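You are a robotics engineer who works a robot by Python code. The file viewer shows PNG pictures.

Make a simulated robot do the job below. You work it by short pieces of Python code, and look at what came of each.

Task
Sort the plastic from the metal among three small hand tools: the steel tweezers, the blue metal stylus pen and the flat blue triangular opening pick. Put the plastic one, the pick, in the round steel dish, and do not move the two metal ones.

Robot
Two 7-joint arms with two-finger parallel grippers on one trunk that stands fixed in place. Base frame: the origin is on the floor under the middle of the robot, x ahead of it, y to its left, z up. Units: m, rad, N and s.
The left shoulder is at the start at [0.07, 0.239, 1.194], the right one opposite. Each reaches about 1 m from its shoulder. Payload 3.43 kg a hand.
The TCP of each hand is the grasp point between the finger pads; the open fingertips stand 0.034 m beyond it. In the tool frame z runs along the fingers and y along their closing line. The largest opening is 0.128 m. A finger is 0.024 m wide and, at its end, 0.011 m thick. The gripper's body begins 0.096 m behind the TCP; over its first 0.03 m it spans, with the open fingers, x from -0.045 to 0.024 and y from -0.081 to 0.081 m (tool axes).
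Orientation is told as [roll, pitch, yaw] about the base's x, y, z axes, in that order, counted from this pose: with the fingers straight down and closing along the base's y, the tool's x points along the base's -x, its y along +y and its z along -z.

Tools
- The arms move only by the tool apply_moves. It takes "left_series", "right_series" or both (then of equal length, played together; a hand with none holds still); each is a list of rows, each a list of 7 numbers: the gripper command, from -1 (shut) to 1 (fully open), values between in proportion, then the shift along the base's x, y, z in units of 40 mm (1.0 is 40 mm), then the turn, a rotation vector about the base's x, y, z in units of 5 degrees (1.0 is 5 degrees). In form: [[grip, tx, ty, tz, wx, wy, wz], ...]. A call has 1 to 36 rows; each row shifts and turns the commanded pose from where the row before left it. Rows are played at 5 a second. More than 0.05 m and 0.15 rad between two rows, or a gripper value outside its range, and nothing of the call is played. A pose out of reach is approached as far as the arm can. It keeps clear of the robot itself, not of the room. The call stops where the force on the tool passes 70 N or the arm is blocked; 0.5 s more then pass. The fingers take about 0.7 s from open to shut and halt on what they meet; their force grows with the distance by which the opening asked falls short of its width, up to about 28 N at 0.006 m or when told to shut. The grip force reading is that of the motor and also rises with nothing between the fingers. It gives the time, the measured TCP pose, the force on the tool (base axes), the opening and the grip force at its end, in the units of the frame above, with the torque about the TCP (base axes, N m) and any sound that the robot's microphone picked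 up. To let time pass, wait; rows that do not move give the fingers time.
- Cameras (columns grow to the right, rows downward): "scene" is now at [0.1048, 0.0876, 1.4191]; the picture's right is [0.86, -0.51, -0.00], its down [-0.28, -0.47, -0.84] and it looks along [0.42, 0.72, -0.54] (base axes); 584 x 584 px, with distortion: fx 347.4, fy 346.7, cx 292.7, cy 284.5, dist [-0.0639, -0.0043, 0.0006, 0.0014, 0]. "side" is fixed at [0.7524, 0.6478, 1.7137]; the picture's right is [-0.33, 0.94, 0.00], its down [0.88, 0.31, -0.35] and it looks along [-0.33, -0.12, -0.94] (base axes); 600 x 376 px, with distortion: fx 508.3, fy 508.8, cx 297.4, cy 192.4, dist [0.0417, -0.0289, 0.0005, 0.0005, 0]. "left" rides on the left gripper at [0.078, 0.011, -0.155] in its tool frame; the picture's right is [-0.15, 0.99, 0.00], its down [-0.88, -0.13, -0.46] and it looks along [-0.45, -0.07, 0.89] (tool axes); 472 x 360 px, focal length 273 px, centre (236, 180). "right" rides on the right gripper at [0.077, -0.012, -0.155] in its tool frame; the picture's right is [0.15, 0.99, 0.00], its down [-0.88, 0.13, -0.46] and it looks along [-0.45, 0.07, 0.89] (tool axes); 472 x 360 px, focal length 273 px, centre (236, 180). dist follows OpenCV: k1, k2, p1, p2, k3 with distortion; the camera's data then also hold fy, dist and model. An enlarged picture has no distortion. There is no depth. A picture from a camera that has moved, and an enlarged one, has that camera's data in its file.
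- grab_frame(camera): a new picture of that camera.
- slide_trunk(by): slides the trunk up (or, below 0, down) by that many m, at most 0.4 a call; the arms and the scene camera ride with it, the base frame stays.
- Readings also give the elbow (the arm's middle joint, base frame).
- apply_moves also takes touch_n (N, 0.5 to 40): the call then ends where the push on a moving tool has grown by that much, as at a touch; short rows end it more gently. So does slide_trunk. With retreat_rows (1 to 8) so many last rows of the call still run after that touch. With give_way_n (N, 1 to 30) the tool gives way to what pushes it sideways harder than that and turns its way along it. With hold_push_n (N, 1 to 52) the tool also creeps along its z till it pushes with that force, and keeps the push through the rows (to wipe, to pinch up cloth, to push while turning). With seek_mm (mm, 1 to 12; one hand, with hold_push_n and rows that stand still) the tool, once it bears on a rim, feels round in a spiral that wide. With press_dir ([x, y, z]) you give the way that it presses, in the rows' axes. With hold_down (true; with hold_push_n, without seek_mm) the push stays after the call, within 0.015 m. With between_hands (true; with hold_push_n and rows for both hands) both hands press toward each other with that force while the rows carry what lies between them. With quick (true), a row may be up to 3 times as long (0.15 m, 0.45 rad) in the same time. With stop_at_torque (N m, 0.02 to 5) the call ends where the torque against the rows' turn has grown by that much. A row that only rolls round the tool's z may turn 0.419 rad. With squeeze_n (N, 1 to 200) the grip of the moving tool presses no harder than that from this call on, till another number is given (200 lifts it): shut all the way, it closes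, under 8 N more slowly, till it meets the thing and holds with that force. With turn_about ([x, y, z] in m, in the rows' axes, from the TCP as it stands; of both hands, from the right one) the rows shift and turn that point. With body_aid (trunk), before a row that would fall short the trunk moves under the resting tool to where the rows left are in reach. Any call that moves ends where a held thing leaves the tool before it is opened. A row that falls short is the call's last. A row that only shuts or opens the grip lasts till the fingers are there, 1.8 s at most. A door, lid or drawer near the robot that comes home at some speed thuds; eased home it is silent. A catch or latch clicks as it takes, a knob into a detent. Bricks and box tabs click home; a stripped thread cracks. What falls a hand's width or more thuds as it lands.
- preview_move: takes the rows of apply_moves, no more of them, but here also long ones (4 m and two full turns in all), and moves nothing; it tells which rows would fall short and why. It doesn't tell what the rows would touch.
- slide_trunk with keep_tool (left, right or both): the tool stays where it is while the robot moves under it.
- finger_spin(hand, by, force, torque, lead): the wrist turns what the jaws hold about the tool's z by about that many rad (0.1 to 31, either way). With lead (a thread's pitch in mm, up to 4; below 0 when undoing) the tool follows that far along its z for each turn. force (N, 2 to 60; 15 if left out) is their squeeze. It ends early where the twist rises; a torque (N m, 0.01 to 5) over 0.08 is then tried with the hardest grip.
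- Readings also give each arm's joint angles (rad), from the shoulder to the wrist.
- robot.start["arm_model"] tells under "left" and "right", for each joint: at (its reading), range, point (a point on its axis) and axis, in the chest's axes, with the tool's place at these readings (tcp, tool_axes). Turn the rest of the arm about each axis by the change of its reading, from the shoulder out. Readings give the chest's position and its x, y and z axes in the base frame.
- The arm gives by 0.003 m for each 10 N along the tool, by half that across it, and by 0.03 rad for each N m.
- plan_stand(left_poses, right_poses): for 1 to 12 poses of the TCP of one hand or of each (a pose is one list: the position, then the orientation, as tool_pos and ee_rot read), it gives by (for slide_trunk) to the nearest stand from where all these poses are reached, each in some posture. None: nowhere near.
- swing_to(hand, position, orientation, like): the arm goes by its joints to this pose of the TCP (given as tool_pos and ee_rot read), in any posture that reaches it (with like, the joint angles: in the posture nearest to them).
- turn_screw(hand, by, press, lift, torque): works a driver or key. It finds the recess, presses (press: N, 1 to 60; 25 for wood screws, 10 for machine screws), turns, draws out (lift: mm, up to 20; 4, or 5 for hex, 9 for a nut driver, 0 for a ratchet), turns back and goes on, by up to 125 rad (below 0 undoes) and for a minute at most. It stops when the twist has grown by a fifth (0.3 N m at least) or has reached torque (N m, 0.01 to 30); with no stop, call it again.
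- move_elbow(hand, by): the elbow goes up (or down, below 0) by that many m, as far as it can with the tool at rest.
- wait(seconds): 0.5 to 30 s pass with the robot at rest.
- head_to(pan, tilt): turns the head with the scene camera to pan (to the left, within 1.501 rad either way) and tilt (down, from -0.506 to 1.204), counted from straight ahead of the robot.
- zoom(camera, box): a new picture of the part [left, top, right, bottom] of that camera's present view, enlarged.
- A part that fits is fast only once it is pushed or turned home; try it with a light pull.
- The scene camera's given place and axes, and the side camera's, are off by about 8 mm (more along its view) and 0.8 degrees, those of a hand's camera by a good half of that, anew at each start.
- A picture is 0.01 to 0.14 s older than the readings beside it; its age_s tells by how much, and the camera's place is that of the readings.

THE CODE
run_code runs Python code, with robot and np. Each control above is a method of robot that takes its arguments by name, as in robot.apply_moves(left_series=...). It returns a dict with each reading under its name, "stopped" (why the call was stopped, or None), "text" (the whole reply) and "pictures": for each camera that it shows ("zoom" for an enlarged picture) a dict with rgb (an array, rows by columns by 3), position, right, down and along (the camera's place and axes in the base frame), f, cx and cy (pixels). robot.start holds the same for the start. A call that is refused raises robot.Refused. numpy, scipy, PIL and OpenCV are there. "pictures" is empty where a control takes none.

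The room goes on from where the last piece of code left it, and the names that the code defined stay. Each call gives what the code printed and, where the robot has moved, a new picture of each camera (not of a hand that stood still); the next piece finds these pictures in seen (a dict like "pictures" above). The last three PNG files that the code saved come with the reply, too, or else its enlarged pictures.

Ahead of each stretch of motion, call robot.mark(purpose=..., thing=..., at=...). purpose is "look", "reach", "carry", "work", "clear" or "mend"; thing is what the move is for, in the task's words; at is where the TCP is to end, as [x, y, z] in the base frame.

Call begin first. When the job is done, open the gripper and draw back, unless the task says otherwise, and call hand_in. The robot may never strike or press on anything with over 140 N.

Request:
begin()

```text
The code runs in /workdir/runs/start0.
t: 0.0
left_tool_pos: [0.3753, 0.4573, 1.0074]
left_ee_rot: [-0.002, 0.002, 0.001]
left_wrist_force: [-0.8, 0.6, 0.1]
left_moment: [-0.01, -0.03, -0.06]
left_grip_width: 0.1281
left_gripper_force: 0.1
left_joint angles: [0.447, 1.47, -0.202, 2.323, 1.672, -1.812, 0.798]
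left_elbow: [0.1201, 0.6664, 1.1609]
right_tool_pos: [0.6501, 0.0558, 1.0774]
right_ee_rot: [-0.003, 0.0, 0.0]
right_wrist_force: [-0.4, 0.7, -0.8]
right_moment: [-0.02, 0.0, -0.02]
right_grip_width: 0.1277
right_gripper_force: 0.0
right_joint angles: [1.499, 0.017, -1.075, 1.267, 1.333, -2.014, 1.176]
right_elbow: [0.502, -0.2177, 1.1769]
trunk travel left (down, up): [-0.674, 0.266]
chest position: [0.0035, 0.0027, 1.1931]
chest axes: [[1.0, 0.0, -0.0036], [0.0, 1.0, -0.0022], [0.0036, 0.0022, 1.0]]
head pan, tilt: [1.038, 0.572]
at 0 s; pictures: scene, right, left, side
```

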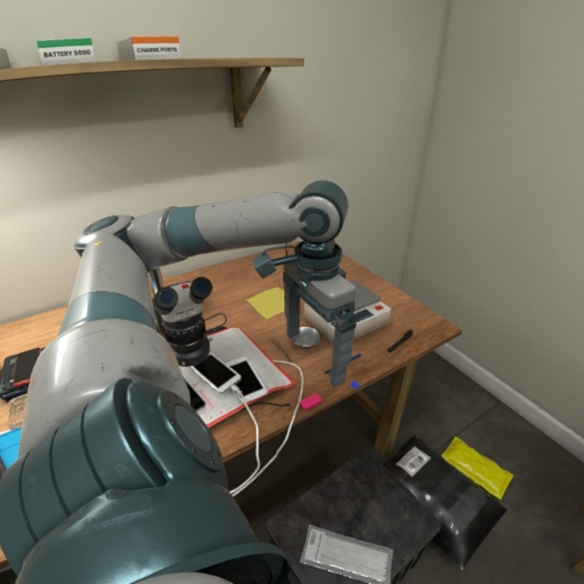

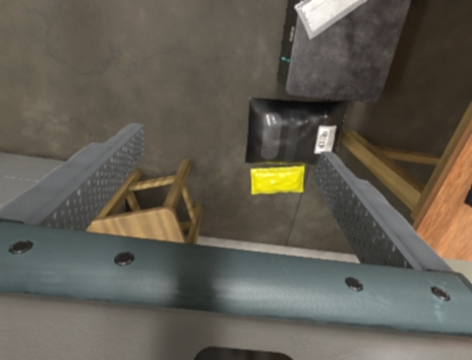

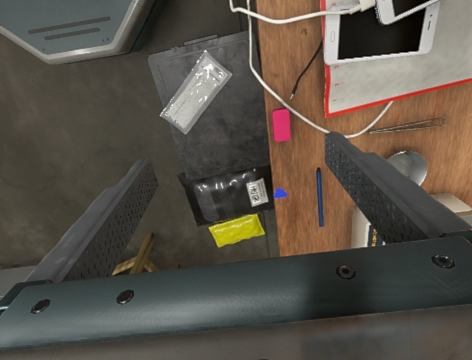

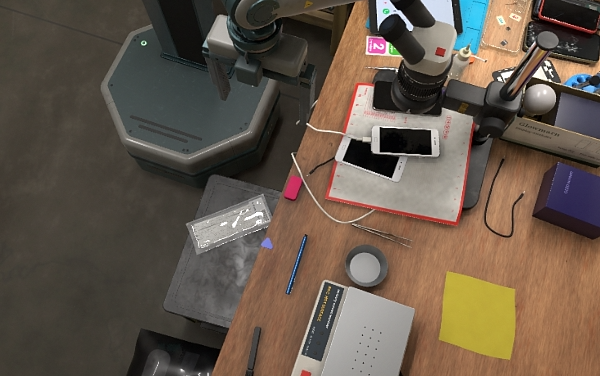

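```python
from PIL import Image
import pickle
S=robot.start
print(S.keys())
for c,p in S['pictures'].items(): print(c,{k:v for k,v in p.items() if k!='rgb'})
Z={}
def zm(cam,box,name):
    r=robot.zoom(camera=cam,box=box)
    p=r['pictures']['zoom']; Z[name]=p
    Image.fromarray(p['rgb']).save(name+'.png')
    print(name,p['rgb'].shape,{k:v for k,v in p.items() if k!='rgb'})
    return p
zm('side',[235,205,315,285],'s1')
zm('left',[250,160,330,240],'l1')
zm('scene',[320,345,390,415],'c1')
```

```text
dict_keys(['stopped', 'text', 't', 'left_tool_pos', 'left_ee_rot', 'left_wrist_force', 'left_moment', 'left_grip_width', 'left_gripper_force', 'left_joint angles', 'left_elbow', 'right_tool_pos', 'right_ee_rot', 'right_wrist_force', 'right_moment', 'right_grip_width', 'right_gripper_force', 'right_joint angles', 'right_elbow', 'trunk travel left (down, up)', 'chest position', 'chest axes', 'head pan, tilt', 'pictures', 'arm_model'])
scene {'position': array([0.1048, 0.0876, 1.4191]), 'right': array([ 0.8616, -0.5076, -0.002 ]), 'down': array([-0.2777, -0.4681, -0.8389]), 'along': array([ 0.4249,  0.7233, -0.5443]), 'f': 347.4, 'cx': 292.7, 'cy': 284.5, 'fy': 346.7, 'dist': array([-0.0639, -0.0043,  0.0006,  0.0014,  0.    ]), 'model': 'radial', 'age_s': 0.044}
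right {'position': array([0.5728, 0.0445, 1.2341]), 'right': array([-1.479e-01,  9.890e-01, -4.000e-04]), 'down': array([0.8806, 0.1319, 0.4551]), 'along': array([ 0.4501,  0.0669, -0.8904]), 'f': 272.9, 'cx': 236.0, 'cy': 180.0, 'age_s': 0.032}
left {'position': array([0.2987, 0.4689, 1.1642]), 'right': array([ 1.442e-01,  9.895e-01, -6.000e-04]), 'down': array([ 0.8807, -0.128 ,  0.456 ]), 'along': array([ 0.4512, -0.0663, -0.89  ]), 'f': 272.9, 'cx': 236.0, 'cy': 180.0, 'age_s': 0.035}
side {'position': array([0.7524, 0.6478, 1.7137]), 'right': array([-0.329 ,  0.9443,  0.    ]), 'down': array([ 0.8834,  0.3078, -0.3533]), 'along': array([-0.3336, -0.1162, -0.9355]), 'f': 508.3, 'cx': 297.4, 'cy': 192.4, 'fy': 508.8, 'dist': array([ 0.0417, -0.0289,  0.0005,  0.0005,  0.    ]), 'model': 'radial', 'age_s': 0.033}
s1 (377, 600, 3) {'position': array([0.7524, 0.6478, 1.7137]), 'right': array([-0.329 ,  0.9443,  0.    ]), 'down': array([ 0.8834,  0.3078, -0.3533]), 'along': array([-0.3336, -0.1162, -0.9355]), 'f': 2398.3, 'cx': 405.5, 'cy': -59.3, 'age_s': 0.033}
l1 (360, 472, 3) {'position': array([0.2987, 0.4689, 1.1642]), 'right': array([ 1.442e-01,  9.895e-01, -6.000e-04]), 'down': array([ 0.8807, -0.128 ,  0.456 ]), 'along': array([ 0.4512, -0.0663, -0.89  ]), 'f': 1228.2, 'cx': -7.0, 'cy': 90.0, 'age_s': 0.035}
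c1 (584, 584, 3) {'position': array([0.1048, 0.0876, 1.4191]), 'right': array([ 0.8616, -0.5076, -0.002 ]), 'down': array([-0.2777, -0.4681, -0.8389]), 'along': array([ 0.4249,  0.7233, -0.5443]), 'f': 2828.6, 'cx': -220.5, 'cy': -494.8, 'age_s': 0.044}
at 0 s; pictures: s1.png, l1.png, c1.png
```

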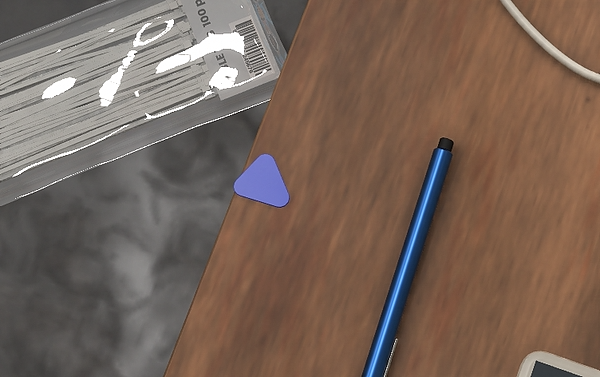

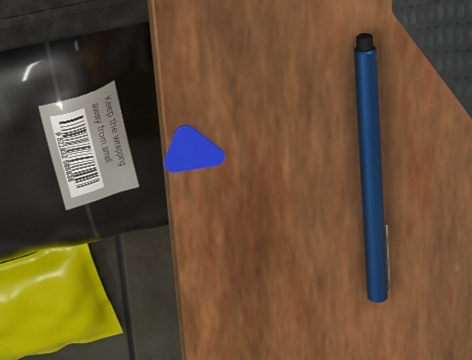

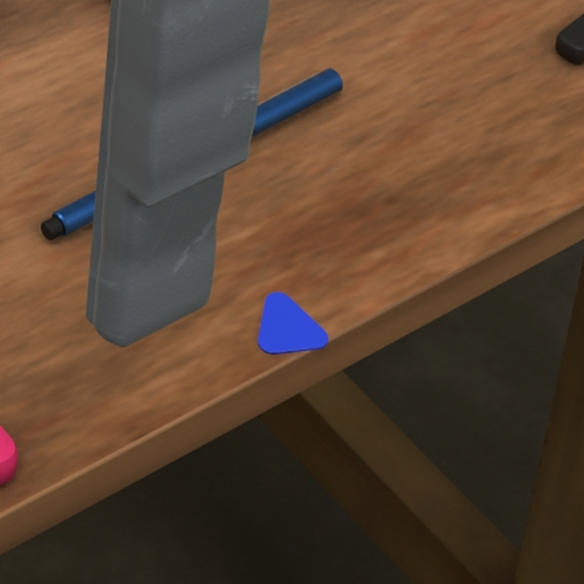

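```python
zm('side',[252,228,282,258],'s2')
zm('left',[265,178,295,208],'l2')
zm('scene',[343,372,369,398],'c2')
```

```text
s2 (377, 600, 3) {'position': array([0.7524, 0.6478, 1.7137]), 'right': array([-0.329 ,  0.9443,  0.    ]), 'down': array([ 0.8834,  0.3078, -0.3533]), 'along': array([-0.3336, -0.1162, -0.9355]), 'f': 6397.7, 'cx': 682.6, 'cy': -447.5, 'age_s': 0.033}
l2 (360, 472, 3) {'position': array([0.2987, 0.4689, 1.1642]), 'right': array([ 1.442e-01,  9.895e-01, -6.000e-04]), 'down': array([ 0.8807, -0.128 ,  0.456 ]), 'along': array([ 0.4512, -0.0663, -0.89  ]), 'f': 3275.1, 'cx': -292.0, 'cy': 24.0, 'age_s': 0.035}
c2 (584, 584, 3) {'position': array([0.1048, 0.0876, 1.4191]), 'right': array([ 0.8616, -0.5076, -0.002 ]), 'down': array([-0.2777, -0.4681, -0.8389]), 'along': array([ 0.4249,  0.7233, -0.5443]), 'f': 4594.2, 'cx': -550.7, 'cy': -1048.7, 'age_s': 0.044}
at 0 s; pictures: s2.png, l2.png, c2.png
```

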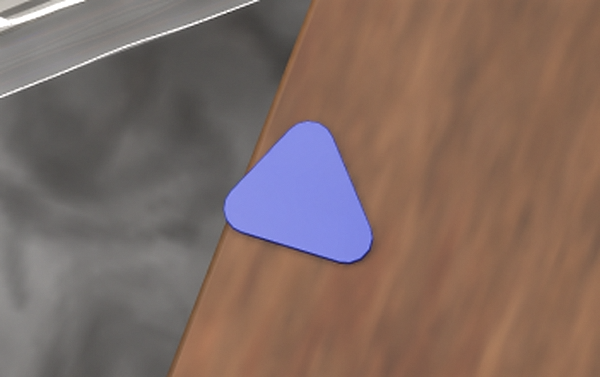

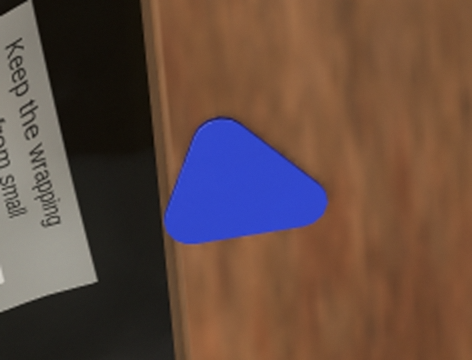

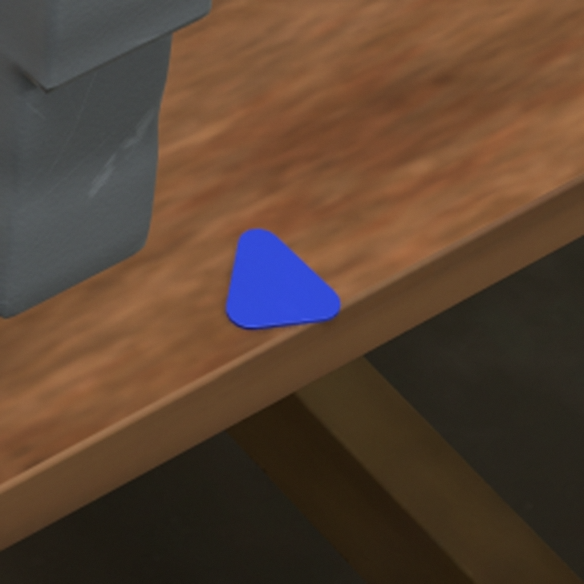

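```python
zm('side',[325,225,405,305],'s3')
zm('left',[365,125,445,205],'l3')
zm('scene',[275,310,335,370],'c3')
```

```text
s3 (377, 600, 3) {'position': array([0.7524, 0.6478, 1.7137]), 'right': array([-0.329 ,  0.9443,  0.    ]), 'down': array([ 0.8834,  0.3078, -0.3533]), 'along': array([-0.3336, -0.1162, -0.9355]), 'f': 2400.8, 'cx': -18.8, 'cy': -153.4, 'age_s': 0.033}
l3 (360, 472, 3) {'position': array([0.2987, 0.4689, 1.1642]), 'right': array([ 1.442e-01,  9.895e-01, -6.000e-04]), 'down': array([ 0.8807, -0.128 ,  0.456 ]), 'along': array([ 0.4512, -0.0663, -0.89  ]), 'f': 1228.2, 'cx': -524.5, 'cy': 247.5, 'age_s': 0.035}
c3 (584, 584, 3) {'position': array([0.1048, 0.0876, 1.4191]), 'right': array([ 0.8616, -0.5076, -0.002 ]), 'down': array([-0.2777, -0.4681, -0.8389]), 'along': array([ 0.4249,  0.7233, -0.5443]), 'f': 3355.3, 'cx': 172.9, 'cy': -246.6, 'age_s': 0.044}
at 0 s; pictures: s3.png, l3.png, c3.png
```

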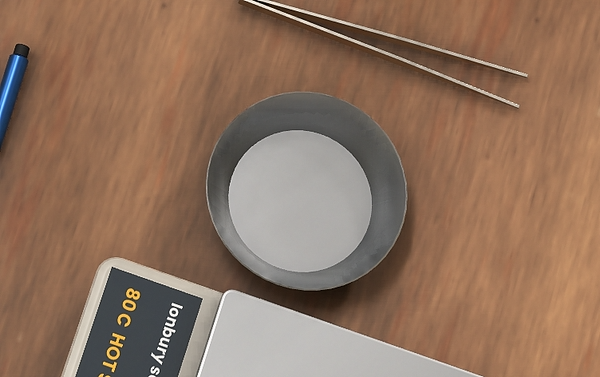

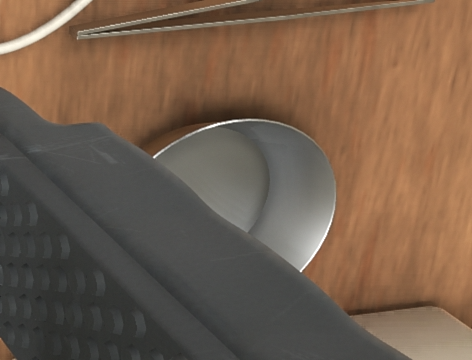

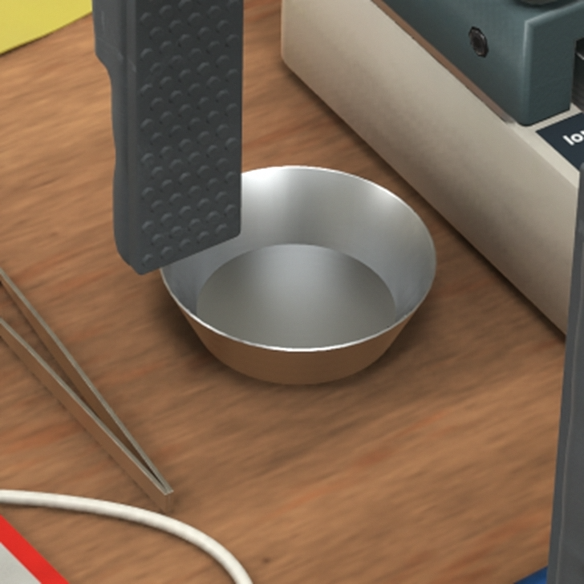

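```python
import cv2
np.set_printoptions(precision=4,suppress=True)
def ray(p,u,v):
    d=p['along']+p['right']*(u-p['cx'])/p['f']+p['down']*(v-p['cy'])/p.get('fy',p['f'])
    return np.array(p['position']),d/np.linalg.norm(d)
def tri(obs):
    A=np.zeros((3,3));b=np.zeros(3);R=[]
    for n,u,v in obs:
        o,d=ray(Z[n],u,v);M=np.eye(3)-np.outer(d,d);A+=M;b+=M@o;R.append((o,M))
    x=np.linalg.solve(A,b)
    return x,[round(float(np.linalg.norm(M@(x-o))),4) for o,M in R]
def onz(p,u,v,z):
    o,d=ray(p,u,v);return o+d*(z-o[2])/d[2]
def proj(p,X):
    d=np.array(X)-p['position'];w=d@p['along']
    return np.array([p['cx']+p['f']*(d@p['right'])/w,p['cy']+p.get('fy',p['f'])*(d@p['down'])/w])
def blue(p):
    a=p['rgb'].astype(int)
    m=((a[...,2]-a[...,0]>45)&(a[...,2]-a[...,1]>45)).astype(np.uint8)
    cs,_=cv2.findContours(m,cv2.RETR_EXTERNAL,cv2.CHAIN_APPROX_NONE)
    c=max(cs,key=cv2.contourArea);M=cv2.moments(c)
    return c[:,0,:].astype(float),(M['m10']/M['m00'],M['m01']/M['m00'])
ob=[(n,*blue(Z[n])[1]) for n in('s2','l2','c2')]
print(ob,tri(ob))
for i in range(3): print(tri(ob[:i]+ob[i+1:]))
print('pen tip',tri([('s1',446,141),('l1',365,38),('c1',48,228)]))
print('pen end',tri([('l1',377,297),('c1',338,79)]))
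print('tw',tri([('s3',241,1),('l3',79,35),('c3',169,494)]))
print('dish',tri([('s3',306.5,191),('c3',298,258)]))
print('dish floor',tri([('s3',300,201),('c3',296,310)]))
```

```text
[('s2', 301.9405114946899, 197.92241401160874), ('l2', 238.01823226317873, 187.87870342845815), ('c2', 275.2528153153153, 285.802668052668)] (array([0.5323, 0.5083, 0.7575]), [0.0014, 0.0083, 0.0075])
(array([0.5375, 0.5107, 0.7499]), [0.0077, 0.0077])
(array([0.5288, 0.5081, 0.7501]), [0.0007, 0.0007])
(array([0.5341, 0.5095, 0.77  ]), [0.001, 0.001])
pen tip (array([0.4918, 0.5736, 0.7607]), [0.0016, 0.0088, 0.0079])
pen end (array([0.6087, 0.5768, 0.7619]), [0.007, 0.007])
tw (array([0.4428, 0.653 , 0.7585]), [0.0018, 0.01, 0.0086])
dish (array([0.5097, 0.7027, 0.7669]), [0.0017, 0.0017])
dish floor (array([0.5094, 0.7025, 0.747 ]), [0.0018, 0.0018])
at 0 s; pictures: none, as the robot has not moved
```

```python
import matplotlib
```

```text
Traceback (most recent call last):
  File "code5", line 1, in <module>
    import matplotlib
ModuleNotFoundError: No module named 'matplotlib'
at 0 s; pictures: none, as the robot has not moved
```

```python
def ortho(p,c,half,z,n=500):
    # picture: right = +x, up = +y
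    xs=c[0]+np.linspace(-half,half,n); ys=c[1]-np.linspace(-half,half,n)
    X,Y=np.meshgrid(xs,ys);D=np.stack([X,Y,np.full_like(X,z)],-1)-p['position']
    w=D@p['along'];u=p['cx']+p['f']*(D@p['right'])/w;v=p['cy']+p.get('fy',p['f'])*(D@p['down'])/w
    return cv2.remap(p['rgb'],u.astype('f4'),v.astype('f4'),cv2.INTER_LINEAR)
ims=[]
for n,u,v in ob:
    c=onz(Z[n],u,v,0.755);print(n,c)
    P=np.array([onz(Z[n],a,b,0.755) for a,b in blue(Z[n])[0]])[:,:2]-c[:2]
    ang=np.radians(np.arange(0,360,1));h=(P@np.array([np.cos(ang),np.sin(ang)])).max(0)
    from scipy.signal import argrelextrema
    mi=[i for i in range(360) if h[i]==min(np.take(h,range(i-30,i+31),mode='wrap'))]
    ma=[i for i in range(360) if h[i]==max(np.take(h,range(i-30,i+31),mode='wrap'))]
    print(' sides',[(i,round(h[i],4),round(h[(i+180)%360],4)) for i in mi],' corners',[(i,round(h[i],4)) for i in ma])
    ims.append(ortho(Z[n],c,0.025,0.755,400))
Image.fromarray(np.hstack(ims)).save('o.png')
```

```text
s2 [0.5304 0.5083 0.755 ]
 sides [(2, np.float64(0.008), np.float64(0.0122)), (132, np.float64(0.008), np.float64(0.0121)), (247, np.float64(0.0091), np.float64(0.0133))]  corners [(69, np.float64(0.0133)), (195, np.float64(0.0123)), (297, np.float64(0.0123))]
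l2 [0.5434 0.5102 0.755 ]
 sides [(2, np.float64(0.0082), np.float64(0.012)), (132, np.float64(0.0079), np.float64(0.0121)), (247, np.float64(0.009), np.float64(0.0132))]  corners [(63, np.float64(0.0133)), (196, np.float64(0.0122)), (299, np.float64(0.0122))]
c2 [0.5253 0.5055 0.755 ]
 sides [(3, np.float64(0.0082), np.float64(0.0121)), (133, np.float64(0.0081), np.float64(0.012)), (247, np.float64(0.0092), np.float64(0.0136))]  corners [(70, np.float64(0.0136)), (197, np.float64(0.0123)), (299, np.float64(0.0121))]
at 0 s; pictures: o.png
```

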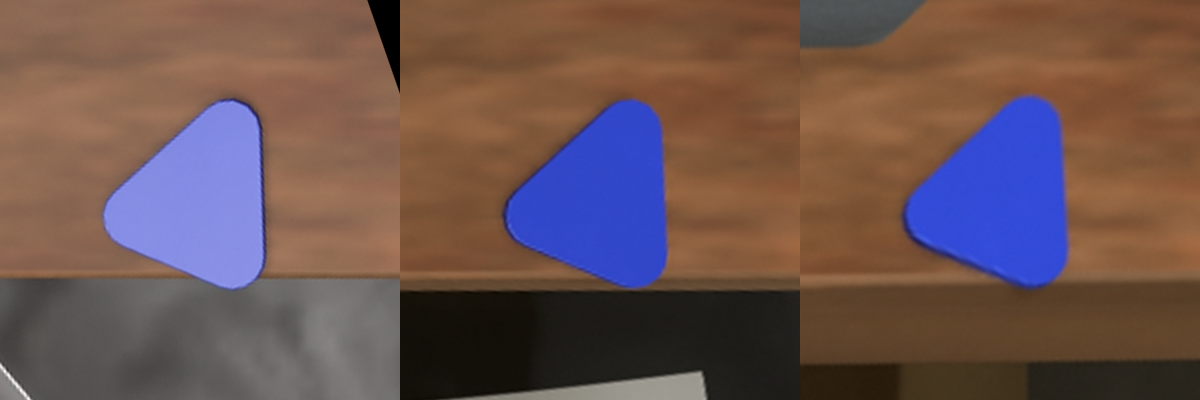

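```python
zm('side',[340,0,600,165],'s4')
zm('scene',[130,240,270,380],'c4')
zm('scene',[275,315,310,350],'c5')
print(S['arm_model']['left'])
```

```text
s4 (377, 600, 3) {'position': array([0.7524, 0.6478, 1.7137]), 'right': array([-0.329 ,  0.9443,  0.    ]), 'down': array([ 0.8834,  0.3078, -0.3533]), 'along': array([-0.3336, -0.1162, -0.9355]), 'f': 1166.4, 'cx': -91.8, 'cy': 438.8, 'age_s': 0.033}
c4 (584, 584, 3) {'position': array([0.1048, 0.0876, 1.4191]), 'right': array([ 0.8616, -0.5076, -0.002 ]), 'down': array([-0.2777, -0.4681, -0.8389]), 'along': array([ 0.4249,  0.7233, -0.5443]), 'f': 1412.4, 'cx': 676.2, 'cy': 185.8, 'age_s': 0.044}
c5 (584, 584, 3) {'position': array([0.1048, 0.0876, 1.4191]), 'right': array([ 0.8616, -0.5076, -0.002 ]), 'down': array([-0.2777, -0.4681, -0.8389]), 'along': array([ 0.4249,  0.7233, -0.5443]), 'f': 4594.2, 'cx': 295.1, 'cy': -345.4, 'age_s': 0.044}
{'at': [0.44733, 1.47027, -0.20228, 2.32391, 1.67203, -1.812, 0.79796], 'range': [[-1.15192, 2.96706], [-0.40143, 2.56563], [-2.56563, 2.56563], [0.03491, 2.51327], [-2.86234, 2.86234], [-2.00713, 2.00713], [-3.00197, 3.00197]], 'point': [[0.0657, 0.1607, 0.0009], [0.0657, 0.2368, 0.0011], [0.0714, 0.3647, -0.0102], [0.1161, 0.6625, -0.0286], [0.2117, 0.6108, 0.0007], [0.3666, 0.4516, 0.0558], [0.3669, 0.4517, 0.0008]], 'axis': [[0.0, -1.0, -0.0022], [0.9, -0.0009, 0.4358], [-0.0437, -0.9951, 0.0882], [0.2439, -0.0962, -0.965], [-0.6769, 0.6957, -0.2405], [-0.7156, -0.6985, -0.0065], [-0.0058, -0.0033, 1.0]], 'slides': [False, False, False, False, False, False, False], 'tcp': [0.368, 0.4523, -0.1802], 'tool_axes': [[-1.0, -0.0006, -0.0058], [-0.0006, 1.0, 0.0033], [0.0058, 0.0033, -1.0]]}
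at 0 s; pictures: s4.png, c4.png, c5.png
```

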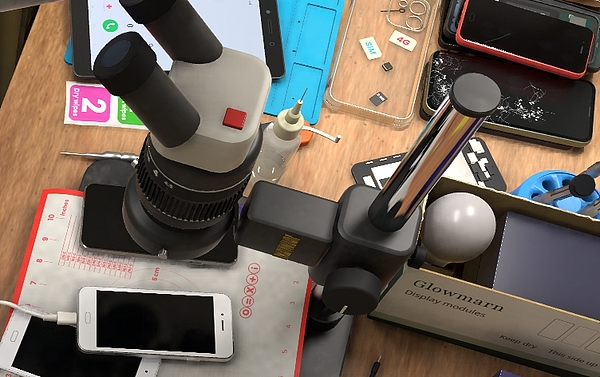

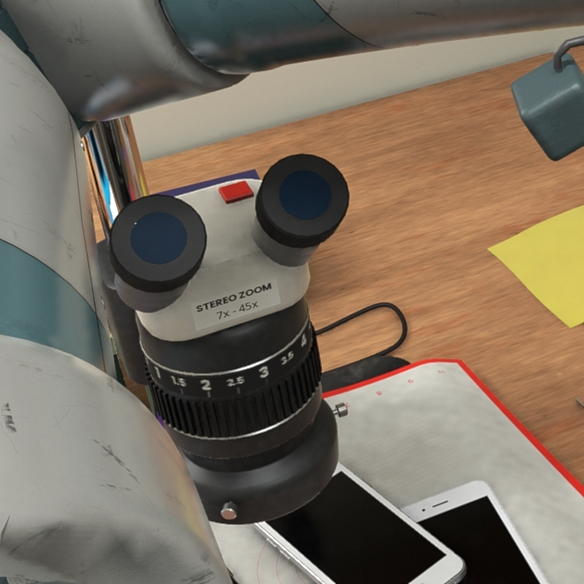

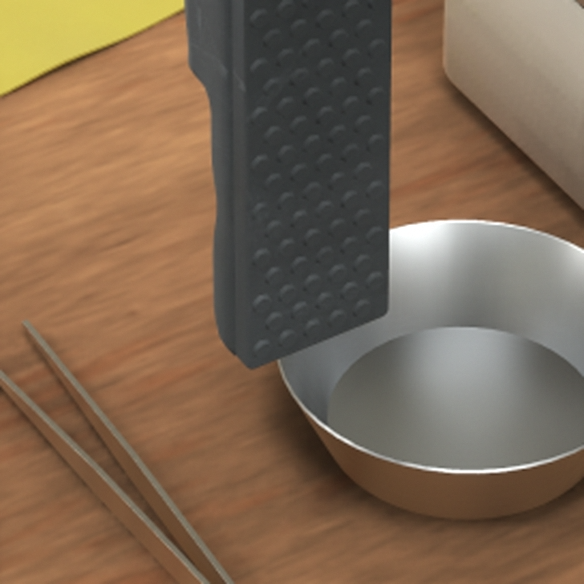

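```python
zm('left',[115,140,185,210],'l4')
zm('left',[305,115,375,185],'l5')
zm('scene',[270,260,420,410],'c6')
```

```text
l4 (360, 472, 3) {'position': array([0.2987, 0.4689, 1.1642]), 'right': array([ 0.1442,  0.9895, -0.0006]), 'down': array([ 0.8807, -0.128 ,  0.456 ]), 'along': array([ 0.4512, -0.0663, -0.89  ]), 'f': 1403.6, 'cx': 678.3, 'cy': 205.7, 'age_s': 0.035}
l5 (360, 472, 3) {'position': array([0.2987, 0.4689, 1.1642]), 'right': array([ 0.1442,  0.9895, -0.0006]), 'down': array([ 0.8807, -0.128 ,  0.456 ]), 'along': array([ 0.4512, -0.0663, -0.89  ]), 'f': 1403.6, 'cx': -298.9, 'cy': 334.3, 'age_s': 0.035}
c6 (584, 584, 3) {'position': array([0.1048, 0.0876, 1.4191]), 'right': array([ 0.8616, -0.5076, -0.002 ]), 'down': array([-0.2777, -0.4681, -0.8389]), 'along': array([ 0.4249,  0.7233, -0.5443]), 'f': 1330.6, 'cx': 88.4, 'cy': 94.7, 'age_s': 0.044}
at 0 s; pictures: l4.png, l5.png, c6.png
```

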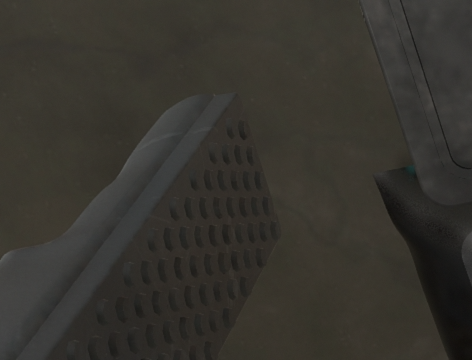

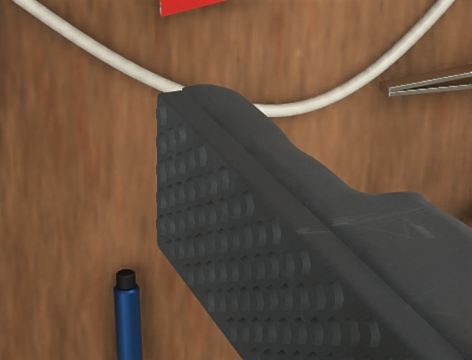

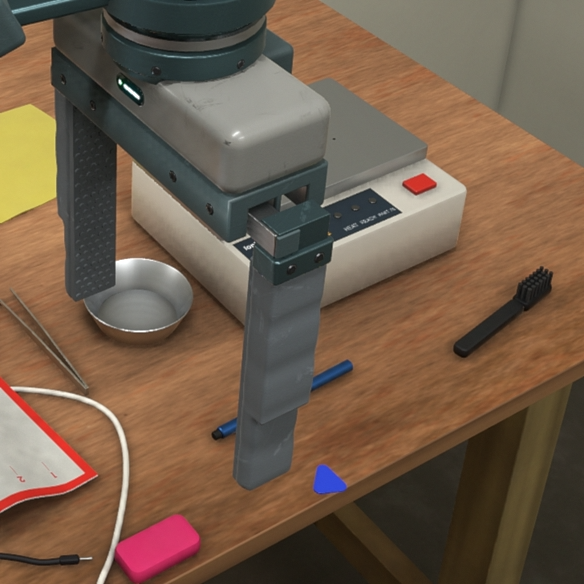

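```python
from scipy.spatial.transform import Rotation as Rot
R0=np.diag([-1.,1,-1])
def Rt(e): return Rot.from_euler('xyz',e).as_matrix()@R0
T=np.array(S['left_tool_pos']);R=Rt(S['left_ee_rot'])
for n,sy in(('l5',1),('l4',-1),('c5',1)):
    for sx in(1,-1):
        X=T+R@np.array([sx*.012,sy*.064,.034]);print(n,sx,proj(Z[n],X))
for n,u,v in(('l5',158,95),('l5',157,243),('l4',238,95),('l4',280,240),('c5',250,369),('c5',389,315)):
    print(n,R.T@(onz(Z[n],u,v,T[2]-.034)-T))
print('eyepiece',tri([('s4',118,57),('c4',305,194)]))
print('red',tri([('s4',235,117),('c4',236,189)]))
print('post top ray at z', [onz(Z['s4'],476,93,z) for z in(1.0,1.05,1.1,1.15)], 'base',onz(Z['s4'],325,310,0.775))
print('plate corner',tri([('s3',105,260),('c6',244,262)]))
rows=[[0.,(0.535-T[0])/.04,(0.508-T[1])/.04,(0.79-T[2])/.04,0,0,92/5]]
print(robot.preview_move(left_series=rows+[[0,-0.02/.04,0.195/.04,0.03/.04,0,0,0]])['text'])
rows[0][6]=-88/5
print(robot.preview_move(left_series=rows+[[0,-0.02/.04,0.195/.04,0.03/.04,0,0,0]])['text'])
```

```text
l5 1 [140.3001  68.8881]
l5 -1 [140.8664 226.4392]
l4 1 [227.5831  65.5164]
l4 -1 [273.1803 210.6251]
c5 1 [318.5235 339.2355]
c5 -1 [458.5556 283.7915]
l5 [0.0079 0.0664 0.0339]
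l5 [-0.015   0.0663  0.0338]
l4 [ 0.0072 -0.0639  0.0341]
l4 [-0.0172 -0.0644  0.0341]
c5 [0.0238 0.0634 0.0339]
c5 [0.0005 0.0631 0.0339]
eyepiece (array([0.2261, 0.6118, 1.0818]), [0.0006, 0.0006])
red (array([0.2134, 0.6991, 1.0397]), [0.0005, 0.0005])
post top ray at z [array([0.1032, 0.8645, 1.    ]), array([0.1487, 0.8493, 1.05  ]), array([0.1942, 0.8341, 1.1   ]), array([0.2397, 0.8189, 1.15  ])] base [0.1778 0.8439 0.775 ]
plate corner (array([0.5664, 0.6416, 0.8154]), [0.0097, 0.0097])
every row is in reach
every row is in reach
at 0 s; pictures: scene, side
```

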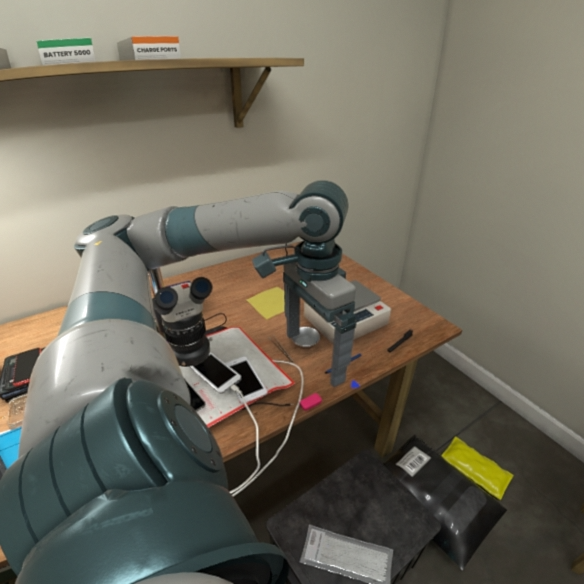

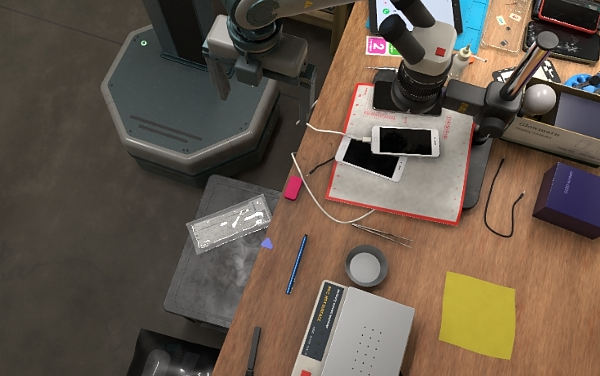

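```python
from scipy.optimize import least_squares
AM=S['arm_model']['left'];q0=np.array(AM['at']);lim=np.array(AM['range'])
def fk(q,st=S):
    C=np.array(st['chest axes']).T;c=np.array(st['chest position'])
    Rm=np.eye(3);t=np.zeros(3);pts=[]
    for i in range(7):
        p=np.array(AM['point'][i]);a=np.array(AM['axis'][i]);a/=np.linalg.norm(a)
        pts.append(Rm@p+t)
        Ri=Rot.from_rotvec(a*(q[i]-q0[i])).as_matrix()
        t=t+Rm@(p-Ri@p);Rm=Rm@Ri
    pts.append(Rm@np.array(AM['tcp'])+t)
    return np.array(pts)@C.T+c, C@Rm@np.array(AM['tool_axes']).T
print(fk(q0))
obst=np.array([[.23,.612,1.085],[.165,.612,1.085],[.2,.7,1.04],[.19,.835,1.10]])
def clear(P):
    best=9
    for a,b in((1,3),(3,4),(4,5),(5,7)):
        for s in np.linspace(0,1,20):
            best=min(best,np.linalg.norm(obst-(P[a]*(1-s)+P[b]*s),axis=1).min())
    return best
def ik(pos,e,ez,qi):
    def f(q):
        P,Rm=fk(q)
        return np.r_[P[7]-pos,0.3*Rot.from_matrix(Rm@Rt(e).T).as_rotvec(),0.2*(P[3,2]-ez)]
    r=least_squares(f,qi,bounds=(lim[:,0]+.05,lim[:,1]-.05));return r.x,r.cost
E=[0,0,np.radians(92)]
for ez in(1.26,1.30,1.34):
    q,c=ik([.536,.509,.86],E,ez,q0+np.array([0,0,0,0,0,0,1]));print(ez,q,c)
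    for s in np.linspace(0,1,6):
        P,Rm=fk(q0+(q-q0)*s);print('   ',P[7],P[3],round(clear(P),3),Rm[:,2])
    for pos in([.536,.509,.79],[.515,.70,.80]):
        q2,c=ik(pos,E,ez-.03,q);P,_=fk(q2);print('  ->',q2,round(c,6),P[3],round(clear(P),3))
```

```text
(array([[0.0692, 0.1634, 1.1934],
       [0.0692, 0.2395, 1.1934],
       [0.0749, 0.3674, 1.1818],
       [0.1195, 0.6651, 1.1626],
       [0.2152, 0.6135, 1.1917],
       [0.3703, 0.4544, 1.2466],
       [0.3704, 0.4544, 1.1916],
       [0.3709, 0.4546, 1.0106]]), array([[-1.    , -0.0006,  0.0022],
       [-0.0006,  1.    ,  0.0011],
       [-0.0022,  0.0011, -1.    ]]))
1.26 [ 2.0329  1.1276 -2.4959  1.7396  1.6969 -1.0496  2.0932] 1.7046081849509406e-27
    [0.3709 0.4546 1.0106] [0.1195 0.6651 1.1626] 0.095 [ 0.0022  0.0011 -1.    ]
    [0.4082 0.4219 0.9648] [0.1514 0.6585 1.145 ] 0.069 [-0.0417 -0.1496 -0.9879]
    [0.445  0.3954 0.9233] [0.1901 0.649  1.1452] 0.062 [-0.0748 -0.2261 -0.9713]
    [0.4792 0.3911 0.8869] [0.227  0.6382 1.1658] 0.081 [-0.0854 -0.2234 -0.971 ]
    [0.5106 0.4255 0.8613] [0.2533 0.6276 1.2056] 0.121 [-0.0611 -0.1455 -0.9875]
    [0.536 0.509 0.86 ] [0.2611 0.6181 1.26  ] 0.17 [ 0.  0. -1.]
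  -> [ 1.8553  1.0849 -2.4768  1.6758  1.6559 -0.9114  2.1061] 0.0 [0.2855 0.609  1.23  ] 0.151
  -> [ 1.8588  1.2189 -2.5156  1.2547  1.9228 -0.977   1.4851] 4e-06 [0.2355 0.6351 1.2152] 0.124
1.3 [ 2.0452  1.119  -2.5156  1.739   1.7057 -1.0406  2.092 ] 2.7292379497688434e-05
    [0.3709 0.4546 1.0106] [0.1195 0.6651 1.1626] 0.095 [ 0.0022  0.0011 -1.    ]
    [0.4082 0.4206 0.9643] [0.152  0.6583 1.1446] 0.068 [-0.0433 -0.1528 -0.9873]
    [0.445  0.3929 0.9226] [0.1916 0.6485 1.1449] 0.062 [-0.0779 -0.2307 -0.9699]
    [0.4791 0.3881 0.886 ] [0.2292 0.6374 1.1663] 0.081 [-0.0894 -0.2275 -0.9697]
    [0.5108 0.4231 0.8607] [0.2556 0.6264 1.2073] 0.123 [-0.0644 -0.1477 -0.987 ]
    [0.5363 0.5087 0.8605] [0.2629 0.6166 1.2633] 0.174 [-0.0009  0.0007 -1.    ]
  -> [ 1.8783  1.0709 -2.5156  1.6762  1.6727 -0.8916  2.1041] 2.4e-05 [0.2889 0.6064 1.2355] 0.157
  -> [ 1.8606  1.2193 -2.5156  1.2562  1.9208 -0.9783  1.487 ] 6e-05 [0.2353 0.6352 1.2154] 0.124
1.34 [ 2.0459  1.1172 -2.5156  1.7383  1.707  -1.0421  2.0924] 0.00011770723517498306
    [0.3709 0.4546 1.0106] [0.1195 0.6651 1.1626] 0.095 [ 0.0022  0.0011 -1.    ]
    [0.4082 0.4205 0.9643] [0.1521 0.6583 1.1445] 0.068 [-0.0436 -0.1531 -0.9873]
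    [0.445  0.3926 0.9226] [0.1919 0.6484 1.1448] 0.062 [-0.0786 -0.2309 -0.9698]
    [0.4792 0.3877 0.8862] [0.2296 0.6372 1.1662] 0.082 [-0.0903 -0.2276 -0.9696]
    [0.511  0.4227 0.861 ] [0.2562 0.6261 1.2075] 0.123 [-0.0654 -0.1474 -0.9869]
    [0.5367 0.5084 0.8611] [0.2635 0.6162 1.2637] 0.174 [-0.0019  0.0015 -1.    ]
  -> [ 1.8798  1.0705 -2.5156  1.6767  1.673  -0.8934  2.1047] 0.000111 [0.289  0.6063 1.2359] 0.157
  -> [ 1.8624  1.2197 -2.5156  1.2577  1.9188 -0.9796  1.4889] 0.000179 [0.2351 0.6352 1.2157] 0.125
at 0 s; pictures: none, as the robot has not moved
```

```python
def stT(h):
    return {'chest axes':S['chest axes'],'chest position':np.array(S['chest position'])+[0,0,h]}
def err(q,pos,Rg,st):
    P,Rm=fk(q,st);return np.r_[pos-P[7],Rot.from_matrix(Rg@Rm.T).as_rotvec()]
def jac(q,st):
    P,Rm=fk(q,st);return np.array([-err(q+1e-5*np.eye(7)[i],P[7],Rm,st)/1e-5 for i in range(7)]).T
def dik(q,pos,Rg,st):
    q=q.copy()
    for k in range(8):
        e=err(q,pos,Rg,st)
        if np.abs(e).max()<1e-4:break
        J=jac(q,st);q=np.clip(q+J.T@np.linalg.solve(J@J.T+1e-5*np.eye(6),e),lim[:,0],lim[:,1])
    return q
def sim(q,way,n=12,pr=4):
    for a,b in zip(way[:-1],way[1:]):
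        a=np.array(a);b=np.array(b)
        for k in range(1,n+1):
            w=a+(b-a)*k/n;st=stT(w[4]);q=dik(q,w[:3],Rt([0,0,np.radians(w[3])]),st);P,_=fk(q,st)
            if k%pr==0:print('  ',P[7].round(3),P[3].round(3),round(clear(P),3),q.round(2))
    return q
p0=list(fk(q0)[0][7])
for h in(0,.15,.22,.26):
    print(h)
    sim(q0,[p0+[0,0],p0+[0,h],[.536,.509,.79,92,h],[.515,.7,.80,92,h]])
```

```text
0
   [0.371 0.455 1.011] [0.12  0.665 1.162] 0.095 [ 0.45  1.47 -0.2   2.32  1.67 -1.82  0.8 ]
   [0.371 0.455 1.011] [0.12  0.665 1.162] 0.095 [ 0.45  1.47 -0.2   2.32  1.67 -1.82  0.8 ]
   [0.371 0.455 1.011] [0.12  0.665 1.162] 0.095 [ 0.45  1.47 -0.2   2.32  1.67 -1.82  0.8 ]
   [0.426 0.473 0.937] [0.149 0.65  1.096] 0.029 [ 0.43  1.31 -0.31  2.16  1.44 -1.81  1.2 ]
   [0.481 0.491 0.864] [0.177 0.624 1.036] 0.042 [ 0.44  1.14 -0.38  1.94  1.24 -1.79  1.58]
   [0.536 0.509 0.79 ] [0.21  0.587 0.983] 0.104 [ 0.47  0.98 -0.41  1.68  1.06 -1.75  1.92]
   [0.529 0.573 0.793] [0.193 0.605 1.004] 0.078 [ 0.45  1.05 -0.37  1.57  1.1  -1.69  1.79]
   [0.522 0.636 0.797] [0.185 0.616 1.022] 0.058 [ 0.44  1.1  -0.34  1.43  1.13 -1.64  1.63]
   [0.515 0.7   0.8  ] [0.186 0.622 1.036] 0.045 [ 0.48  1.13 -0.34  1.25  1.14 -1.61  1.46]
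0.15
   [0.371 0.455 1.011] [0.109 0.667 1.223] 0.144 [ 0.3   1.52 -0.25  2.33  1.57 -1.64  0.78]
   [0.371 0.455 1.011] [0.108 0.666 1.262] 0.169 [ 0.2   1.5  -0.31  2.32  1.45 -1.54  0.77]
   [0.371 0.455 1.011] [0.108 0.664 1.286] 0.181 [ 0.14  1.45 -0.37  2.3   1.33 -1.48  0.77]
   [0.426 0.473 0.937] [0.13  0.636 1.19 ] 0.091 [ 0.2   1.21 -0.41  2.05  1.17 -1.56  1.13]
   [0.481 0.491 0.864] [0.16  0.594 1.119] 0.035 [ 0.26  1.01 -0.43  1.77  1.02 -1.56  1.46]
   [0.536 0.509 0.79 ] [0.202 0.541 1.067] 0.074 [ 0.35  0.81 -0.42  1.42  0.87 -1.51  1.77]
   [0.529 0.573 0.793] [0.196 0.559 1.085] 0.047 [ 0.35  0.87 -0.38  1.31  0.92 -1.46  1.64]
   [0.522 0.636 0.797] [0.197 0.571 1.102] 0.027 [ 0.38  0.91 -0.36  1.16  0.97 -1.42  1.49]
   [0.515 0.7   0.8  ] [0.211 0.576 1.117] 0.027 [ 0.44  0.93 -0.35  0.95  1.   -1.38  1.3 ]
0.22
   [0.371 0.455 1.011] [0.108 0.667 1.243] 0.159 [ 0.25  1.52 -0.28  2.33  1.51 -1.59  0.77]
   [0.371 0.455 1.011] [0.108 0.664 1.284] 0.181 [ 0.14  1.46 -0.36  2.3   1.34 -1.48  0.77]
   [0.371 0.455 1.011] [0.106 0.655 1.31 ] 0.193 [ 0.07  1.35 -0.44  2.22  1.17 -1.42  0.74]
   [0.426 0.473 0.937] [0.125 0.62  1.221] 0.112 [ 0.13  1.12 -0.46  1.95  1.05 -1.48  1.07]
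   [0.481 0.491 0.864] [0.157 0.57  1.153] 0.066 [ 0.22  0.91 -0.44  1.63  0.92 -1.47  1.39]
   [0.536 0.509 0.79 ] [0.208 0.509 1.109] 0.099 [ 0.34  0.71 -0.41  1.23  0.79 -1.39  1.68]
   [0.529 0.573 0.793] [0.208 0.527 1.126] 0.077 [ 0.35  0.76 -0.38  1.11  0.85 -1.35  1.54]
   [0.522 0.636 0.797] [0.218 0.538 1.142] 0.068 [ 0.4   0.8  -0.36  0.94  0.9  -1.3   1.37]
   [0.515 0.7   0.8  ] [0.245 0.541 1.162] 0.082 [ 0.51  0.81 -0.35  0.68  0.93 -1.24  1.16]
0.26
   [0.371 0.455 1.011] [0.107 0.667 1.253] 0.164 [ 0.22  1.51 -0.29  2.33  1.48 -1.56  0.77]
   [0.371 0.455 1.011] [0.107 0.661 1.294] 0.185 [ 0.11  1.42 -0.39  2.28  1.27 -1.46  0.76]
   [0.371 0.455 1.011] [0.104 0.647 1.323] 0.199 [ 0.04  1.29 -0.48  2.17  1.09 -1.39  0.71]
   [0.426 0.473 0.937] [0.122 0.607 1.238] 0.124 [ 0.11  1.07 -0.47  1.88  0.98 -1.43  1.03]
   [0.481 0.491 0.864] [0.157 0.553 1.173] 0.085 [ 0.2   0.85 -0.45  1.54  0.87 -1.41  1.34]
   [0.536 0.509 0.79 ] [0.217 0.488 1.135] 0.121 [ 0.35  0.65 -0.4   1.1   0.75 -1.31  1.61]
   [0.529 0.573 0.793] [0.221 0.505 1.152] 0.102 [ 0.38  0.7  -0.37  0.97  0.81 -1.27  1.47]
   [0.522 0.636 0.797] [0.238 0.515 1.17 ] 0.098 [ 0.44  0.73 -0.35  0.77  0.86 -1.21  1.28]
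   [0.515 0.7   0.8  ] [0.291 0.51  1.204] 0.133 [ 0.64  0.71 -0.35  0.35  0.89 -1.11  0.99]
at 0 s; pictures: none, as the robot has not moved
```

```python
def ik3(pos,e,q3,qi,st):
    def f(q):
        P,Rm=fk(q,st)
        return np.r_[P[7]-pos,0.3*Rot.from_matrix(Rm@Rt(e).T).as_rotvec(),0.05*(q[2]-q3)]
    r=least_squares(f,qi,bounds=(lim[:,0]+.05,lim[:,1]-.05));return r.x,r.cost
for h in(.12,.16,.20):
  for q3 in(-1.6,-1.9,-2.2):
    st=stT(h);q,c=ik3([.536,.509,.88],E,q3,np.array([1.2,1.1,q3,1.5,1.5,-1,2]),st);print('h',h,q,c<1e-8)
    L=[fk(q0+(q-q0)*s,st)[0] for s in np.linspace(0,1,11)]
    print('   swing clear',round(min(clear(P) for P in L),3),'mid',L[5][7],'end elbow',L[-1][3])
    sim(q,[[.536,.509,.88,92,h],[.536,.509,.79,92,h],[.515,.7,.80,92,h]],pr=12)
```

```text
h 0.12 [ 1.1918  1.1905 -1.6     1.6381  1.3962 -1.2021  2.088 ] True
   swing clear 0.143 mid [0.4679 0.452  1.0043] end elbow [0.2447 0.6252 1.2426]
   [0.536 0.509 0.79 ] [0.264 0.606 1.203] 0.118 [ 1.07  1.1  -1.64  1.49  1.36 -1.04  2.06]
   [0.515 0.7   0.8  ] [0.236 0.622 1.21 ] 0.115 [ 1.02  1.17 -1.58  1.04  1.66 -1.02  1.45]
h 0.12 [ 1.4091  1.1756 -1.9     1.638   1.4664 -1.0991  2.1038] True
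   swing clear 0.154 mid [0.4677 0.4342 0.9964] end elbow [0.2584 0.623  1.2719]
   [0.536 0.509 0.79 ] [0.284 0.602 1.232] 0.15 [ 1.26  1.08 -1.93  1.49  1.45 -0.93  2.08]
   [0.515 0.7   0.8  ] [0.249 0.621 1.229] 0.134 [ 1.18  1.16 -1.86  1.04  1.79 -0.94  1.43]
h 0.12 [ 1.6153  1.132  -2.2     1.638   1.5485 -0.9821  2.1123] True
   swing clear 0.159 mid [0.4671 0.4093 0.9863] end elbow [0.2757 0.6162 1.3035]
   [0.536 0.509 0.79 ] [0.307 0.594 1.26 ] 0.183 [ 1.43  1.03 -2.21  1.49  1.55 -0.8   2.09]
   [0.515 0.7   0.8  ] [0.263 0.617 1.245] 0.152 [ 1.31  1.14 -2.1   1.04  1.92 -0.87  1.4 ]
h 0.16 [ 1.1206  1.1531 -1.6     1.5777  1.3714 -1.1345  2.0773] True
   swing clear 0.165 mid [0.4724 0.4501 1.0253] end elbow [0.2521 0.6179 1.2641]
   [0.536 0.509 0.79 ] [0.272 0.594 1.22 ] 0.136 [ 1.    1.05 -1.63  1.4   1.35 -0.98  2.03]
   [0.515 0.7   0.8  ] [0.249 0.607 1.223] 0.126 [ 0.94  1.1  -1.55  0.92  1.69 -0.97  1.39]
h 0.16 [ 1.3301  1.1374 -1.9     1.5776  1.4492 -1.0264  2.0971] True
   swing clear 0.179 mid [0.4713 0.4308 1.0165] end elbow [0.2687 0.6154 1.2937]
   [0.536 0.509 0.79 ] [0.294 0.59  1.248] 0.167 [ 1.18  1.03 -1.92  1.4   1.46 -0.86  2.06]
   [0.515 0.7   0.8  ] [0.262 0.606 1.24 ] 0.145 [ 1.07  1.1  -1.81  0.92  1.83 -0.89  1.37]
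h 0.16 [ 1.5281  1.0919 -2.2     1.5776  1.5403 -0.9041  2.1084] True
   swing clear 0.185 mid [0.4694 0.404  1.0055] end elbow [0.289  0.6076 1.3249]
   [0.536 0.509 0.79 ] [0.318 0.581 1.275] 0.199 [ 1.34  0.98 -2.2   1.4   1.57 -0.74  2.07]
   [0.515 0.7   0.8  ] [0.275 0.603 1.254] 0.161 [ 1.19  1.08 -2.04  0.92  1.97 -0.83  1.34]
h 0.2 [ 1.054   1.1095 -1.6     1.5053  1.3536 -1.0691  2.0608] True
   swing clear 0.184 mid [0.4775 0.4481 1.0459] end elbow [0.26   0.6087 1.284 ]
   [0.536 0.509 0.79 ] [0.28  0.579 1.236] 0.152 [ 0.93  0.99 -1.62  1.29  1.36 -0.92  1.99]
   [0.515 0.7   0.8  ] [0.263 0.587 1.232] 0.136 [ 0.87  1.02 -1.51  0.77  1.72 -0.94  1.3 ]
h 0.2 [ 1.2542  1.093  -1.9     1.5053  1.441  -0.9558  2.0842] True
   swing clear 0.201 mid [0.4751 0.4271 1.036 ] end elbow [0.2792 0.6058 1.3136]
   [0.536 0.509 0.79 ] [0.303 0.575 1.262] 0.183 [ 1.1   0.97 -1.91  1.29  1.47 -0.8   2.02]
   [0.515 0.7   0.8  ] [0.275 0.586 1.246] 0.153 [ 0.97  1.01 -1.75  0.77  1.88 -0.87  1.28]
h 0.2 [ 1.4426  1.0458 -2.2     1.5052  1.5438 -0.8287  2.097 ] True
   swing clear 0.209 mid [0.4716 0.3982 1.0239] end elbow [0.3024 0.597  1.3441]
   [0.536 0.509 0.79 ] [0.328 0.565 1.287] 0.213 [ 1.25  0.92 -2.18  1.29  1.61 -0.68  2.02]
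   [0.515 0.7   0.8  ] [0.287 0.584 1.257] 0.167 [ 1.06  1.   -1.96  0.77  2.04 -0.81  1.25]
at 0 s; pictures: none, as the robot has not moved
```

```python
def show(r):
    for k in('stopped','t','left_tool_pos','left_ee_rot','left_wrist_force','left_moment','left_grip_width','left_gripper_force','left_joint angles','left_elbow','chest position'): print(k,r.get(k))
    print('clear',round(clear(fk(np.array(r['left_joint angles']),r)[0]),3))
pre=[.536,.510,.86]
robot.mark(purpose='reach',thing='flat blue triangular opening pick',at=pre)
r=robot.slide_trunk(by=0.18);show(r)
qn=np.array(r['left_joint angles'])
q,c=ik3(pre,E,-2.0,np.array([1.3,1.1,-2,1.5,1.5,-1,2]),r);print(q,c)
cl=min(clear(fk(qn+(q-qn)*s,r)[0]) for s in np.linspace(0,1,21));print(cl)
if r['stopped'] is None and cl>0.16:
    r=robot.swing_to(hand='left',position=pre,orientation=[0,0,float(E[2])],like=[float(x) for x in q]);print(r['text']);show(r)
```

```text
stopped None
t 2.9
left_tool_pos [0.3753, 0.4569, 1.188]
left_ee_rot [-0.002, 0.004, 0.001]
left_wrist_force [0.2, -0.4, 0.3]
left_moment [0.0, 0.02, -0.02]
left_grip_width 0.1281
left_gripper_force 0.0
left_joint angles [0.461, 1.473, -0.213, 2.323, 1.677, -1.812, 0.799]
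left_elbow [0.1198, 0.6664, 1.3421]
chest position [0.0052, 0.0028, 1.3717]
clear 0.237
[ 1.3213  1.0869 -2.      1.512   1.4705 -0.9176  2.0909] 3.4676507936568646e-19
0.18622104090248687
t: 7.8
left_tool_pos: [0.5349, 0.5094, 0.8598]
left_ee_rot: [0.002, 0.0, 1.609]
left_wrist_force: [-0.3, -1.2, 0.1]
left_moment: [-0.02, 0.01, -0.07]
left_grip_width: 0.1281
left_gripper_force: 0.1
left_joint angles: [1.269, 1.103, -1.918, 1.531, 1.431, -0.951, 2.105]
left_elbow: [0.2772, 0.6074, 1.2969]
right_tool_pos: [0.6504, 0.0567, 1.2584]
right_ee_rot: [-0.003, 0.002, 0.0]
right_wrist_force: [-0.5, -0.5, -0.7]
right_moment: [-0.02, 0.03, 0.02]
right_grip_width: 0.1277
right_gripper_force: 0.2
right_joint angles: [1.501, 0.019, -1.079, 1.271, 1.339, -2.012, 1.18]
right_elbow: [0.5002, -0.2185, 1.3602]
trunk travel left (down, up): [-0.854, 0.086]
chest position: [0.0056, 0.0033, 1.3743]
chest axes: [[1.0, 0.0, -0.0043], [0.0, 1.0, -0.0021], [0.0043, 0.0021, 1.0]]
head pan, tilt: [1.038, 0.572]
stopped None
t 7.8
left_tool_pos [0.5349, 0.5094, 0.8598]
left_ee_rot [0.002, 0.0, 1.609]
left_wrist_force [-0.3, -1.2, 0.1]
left_moment [-0.02, 0.01, -0.07]
left_grip_width 0.1281
left_gripper_force 0.1
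left_joint angles [1.269, 1.103, -1.918, 1.531, 1.431, -0.951, 2.105]
left_elbow [0.2772, 0.6074, 1.2969]
chest position [0.0056, 0.0033, 1.3743]
clear 0.201
at 8 s; pictures: scene, right, left, side
```

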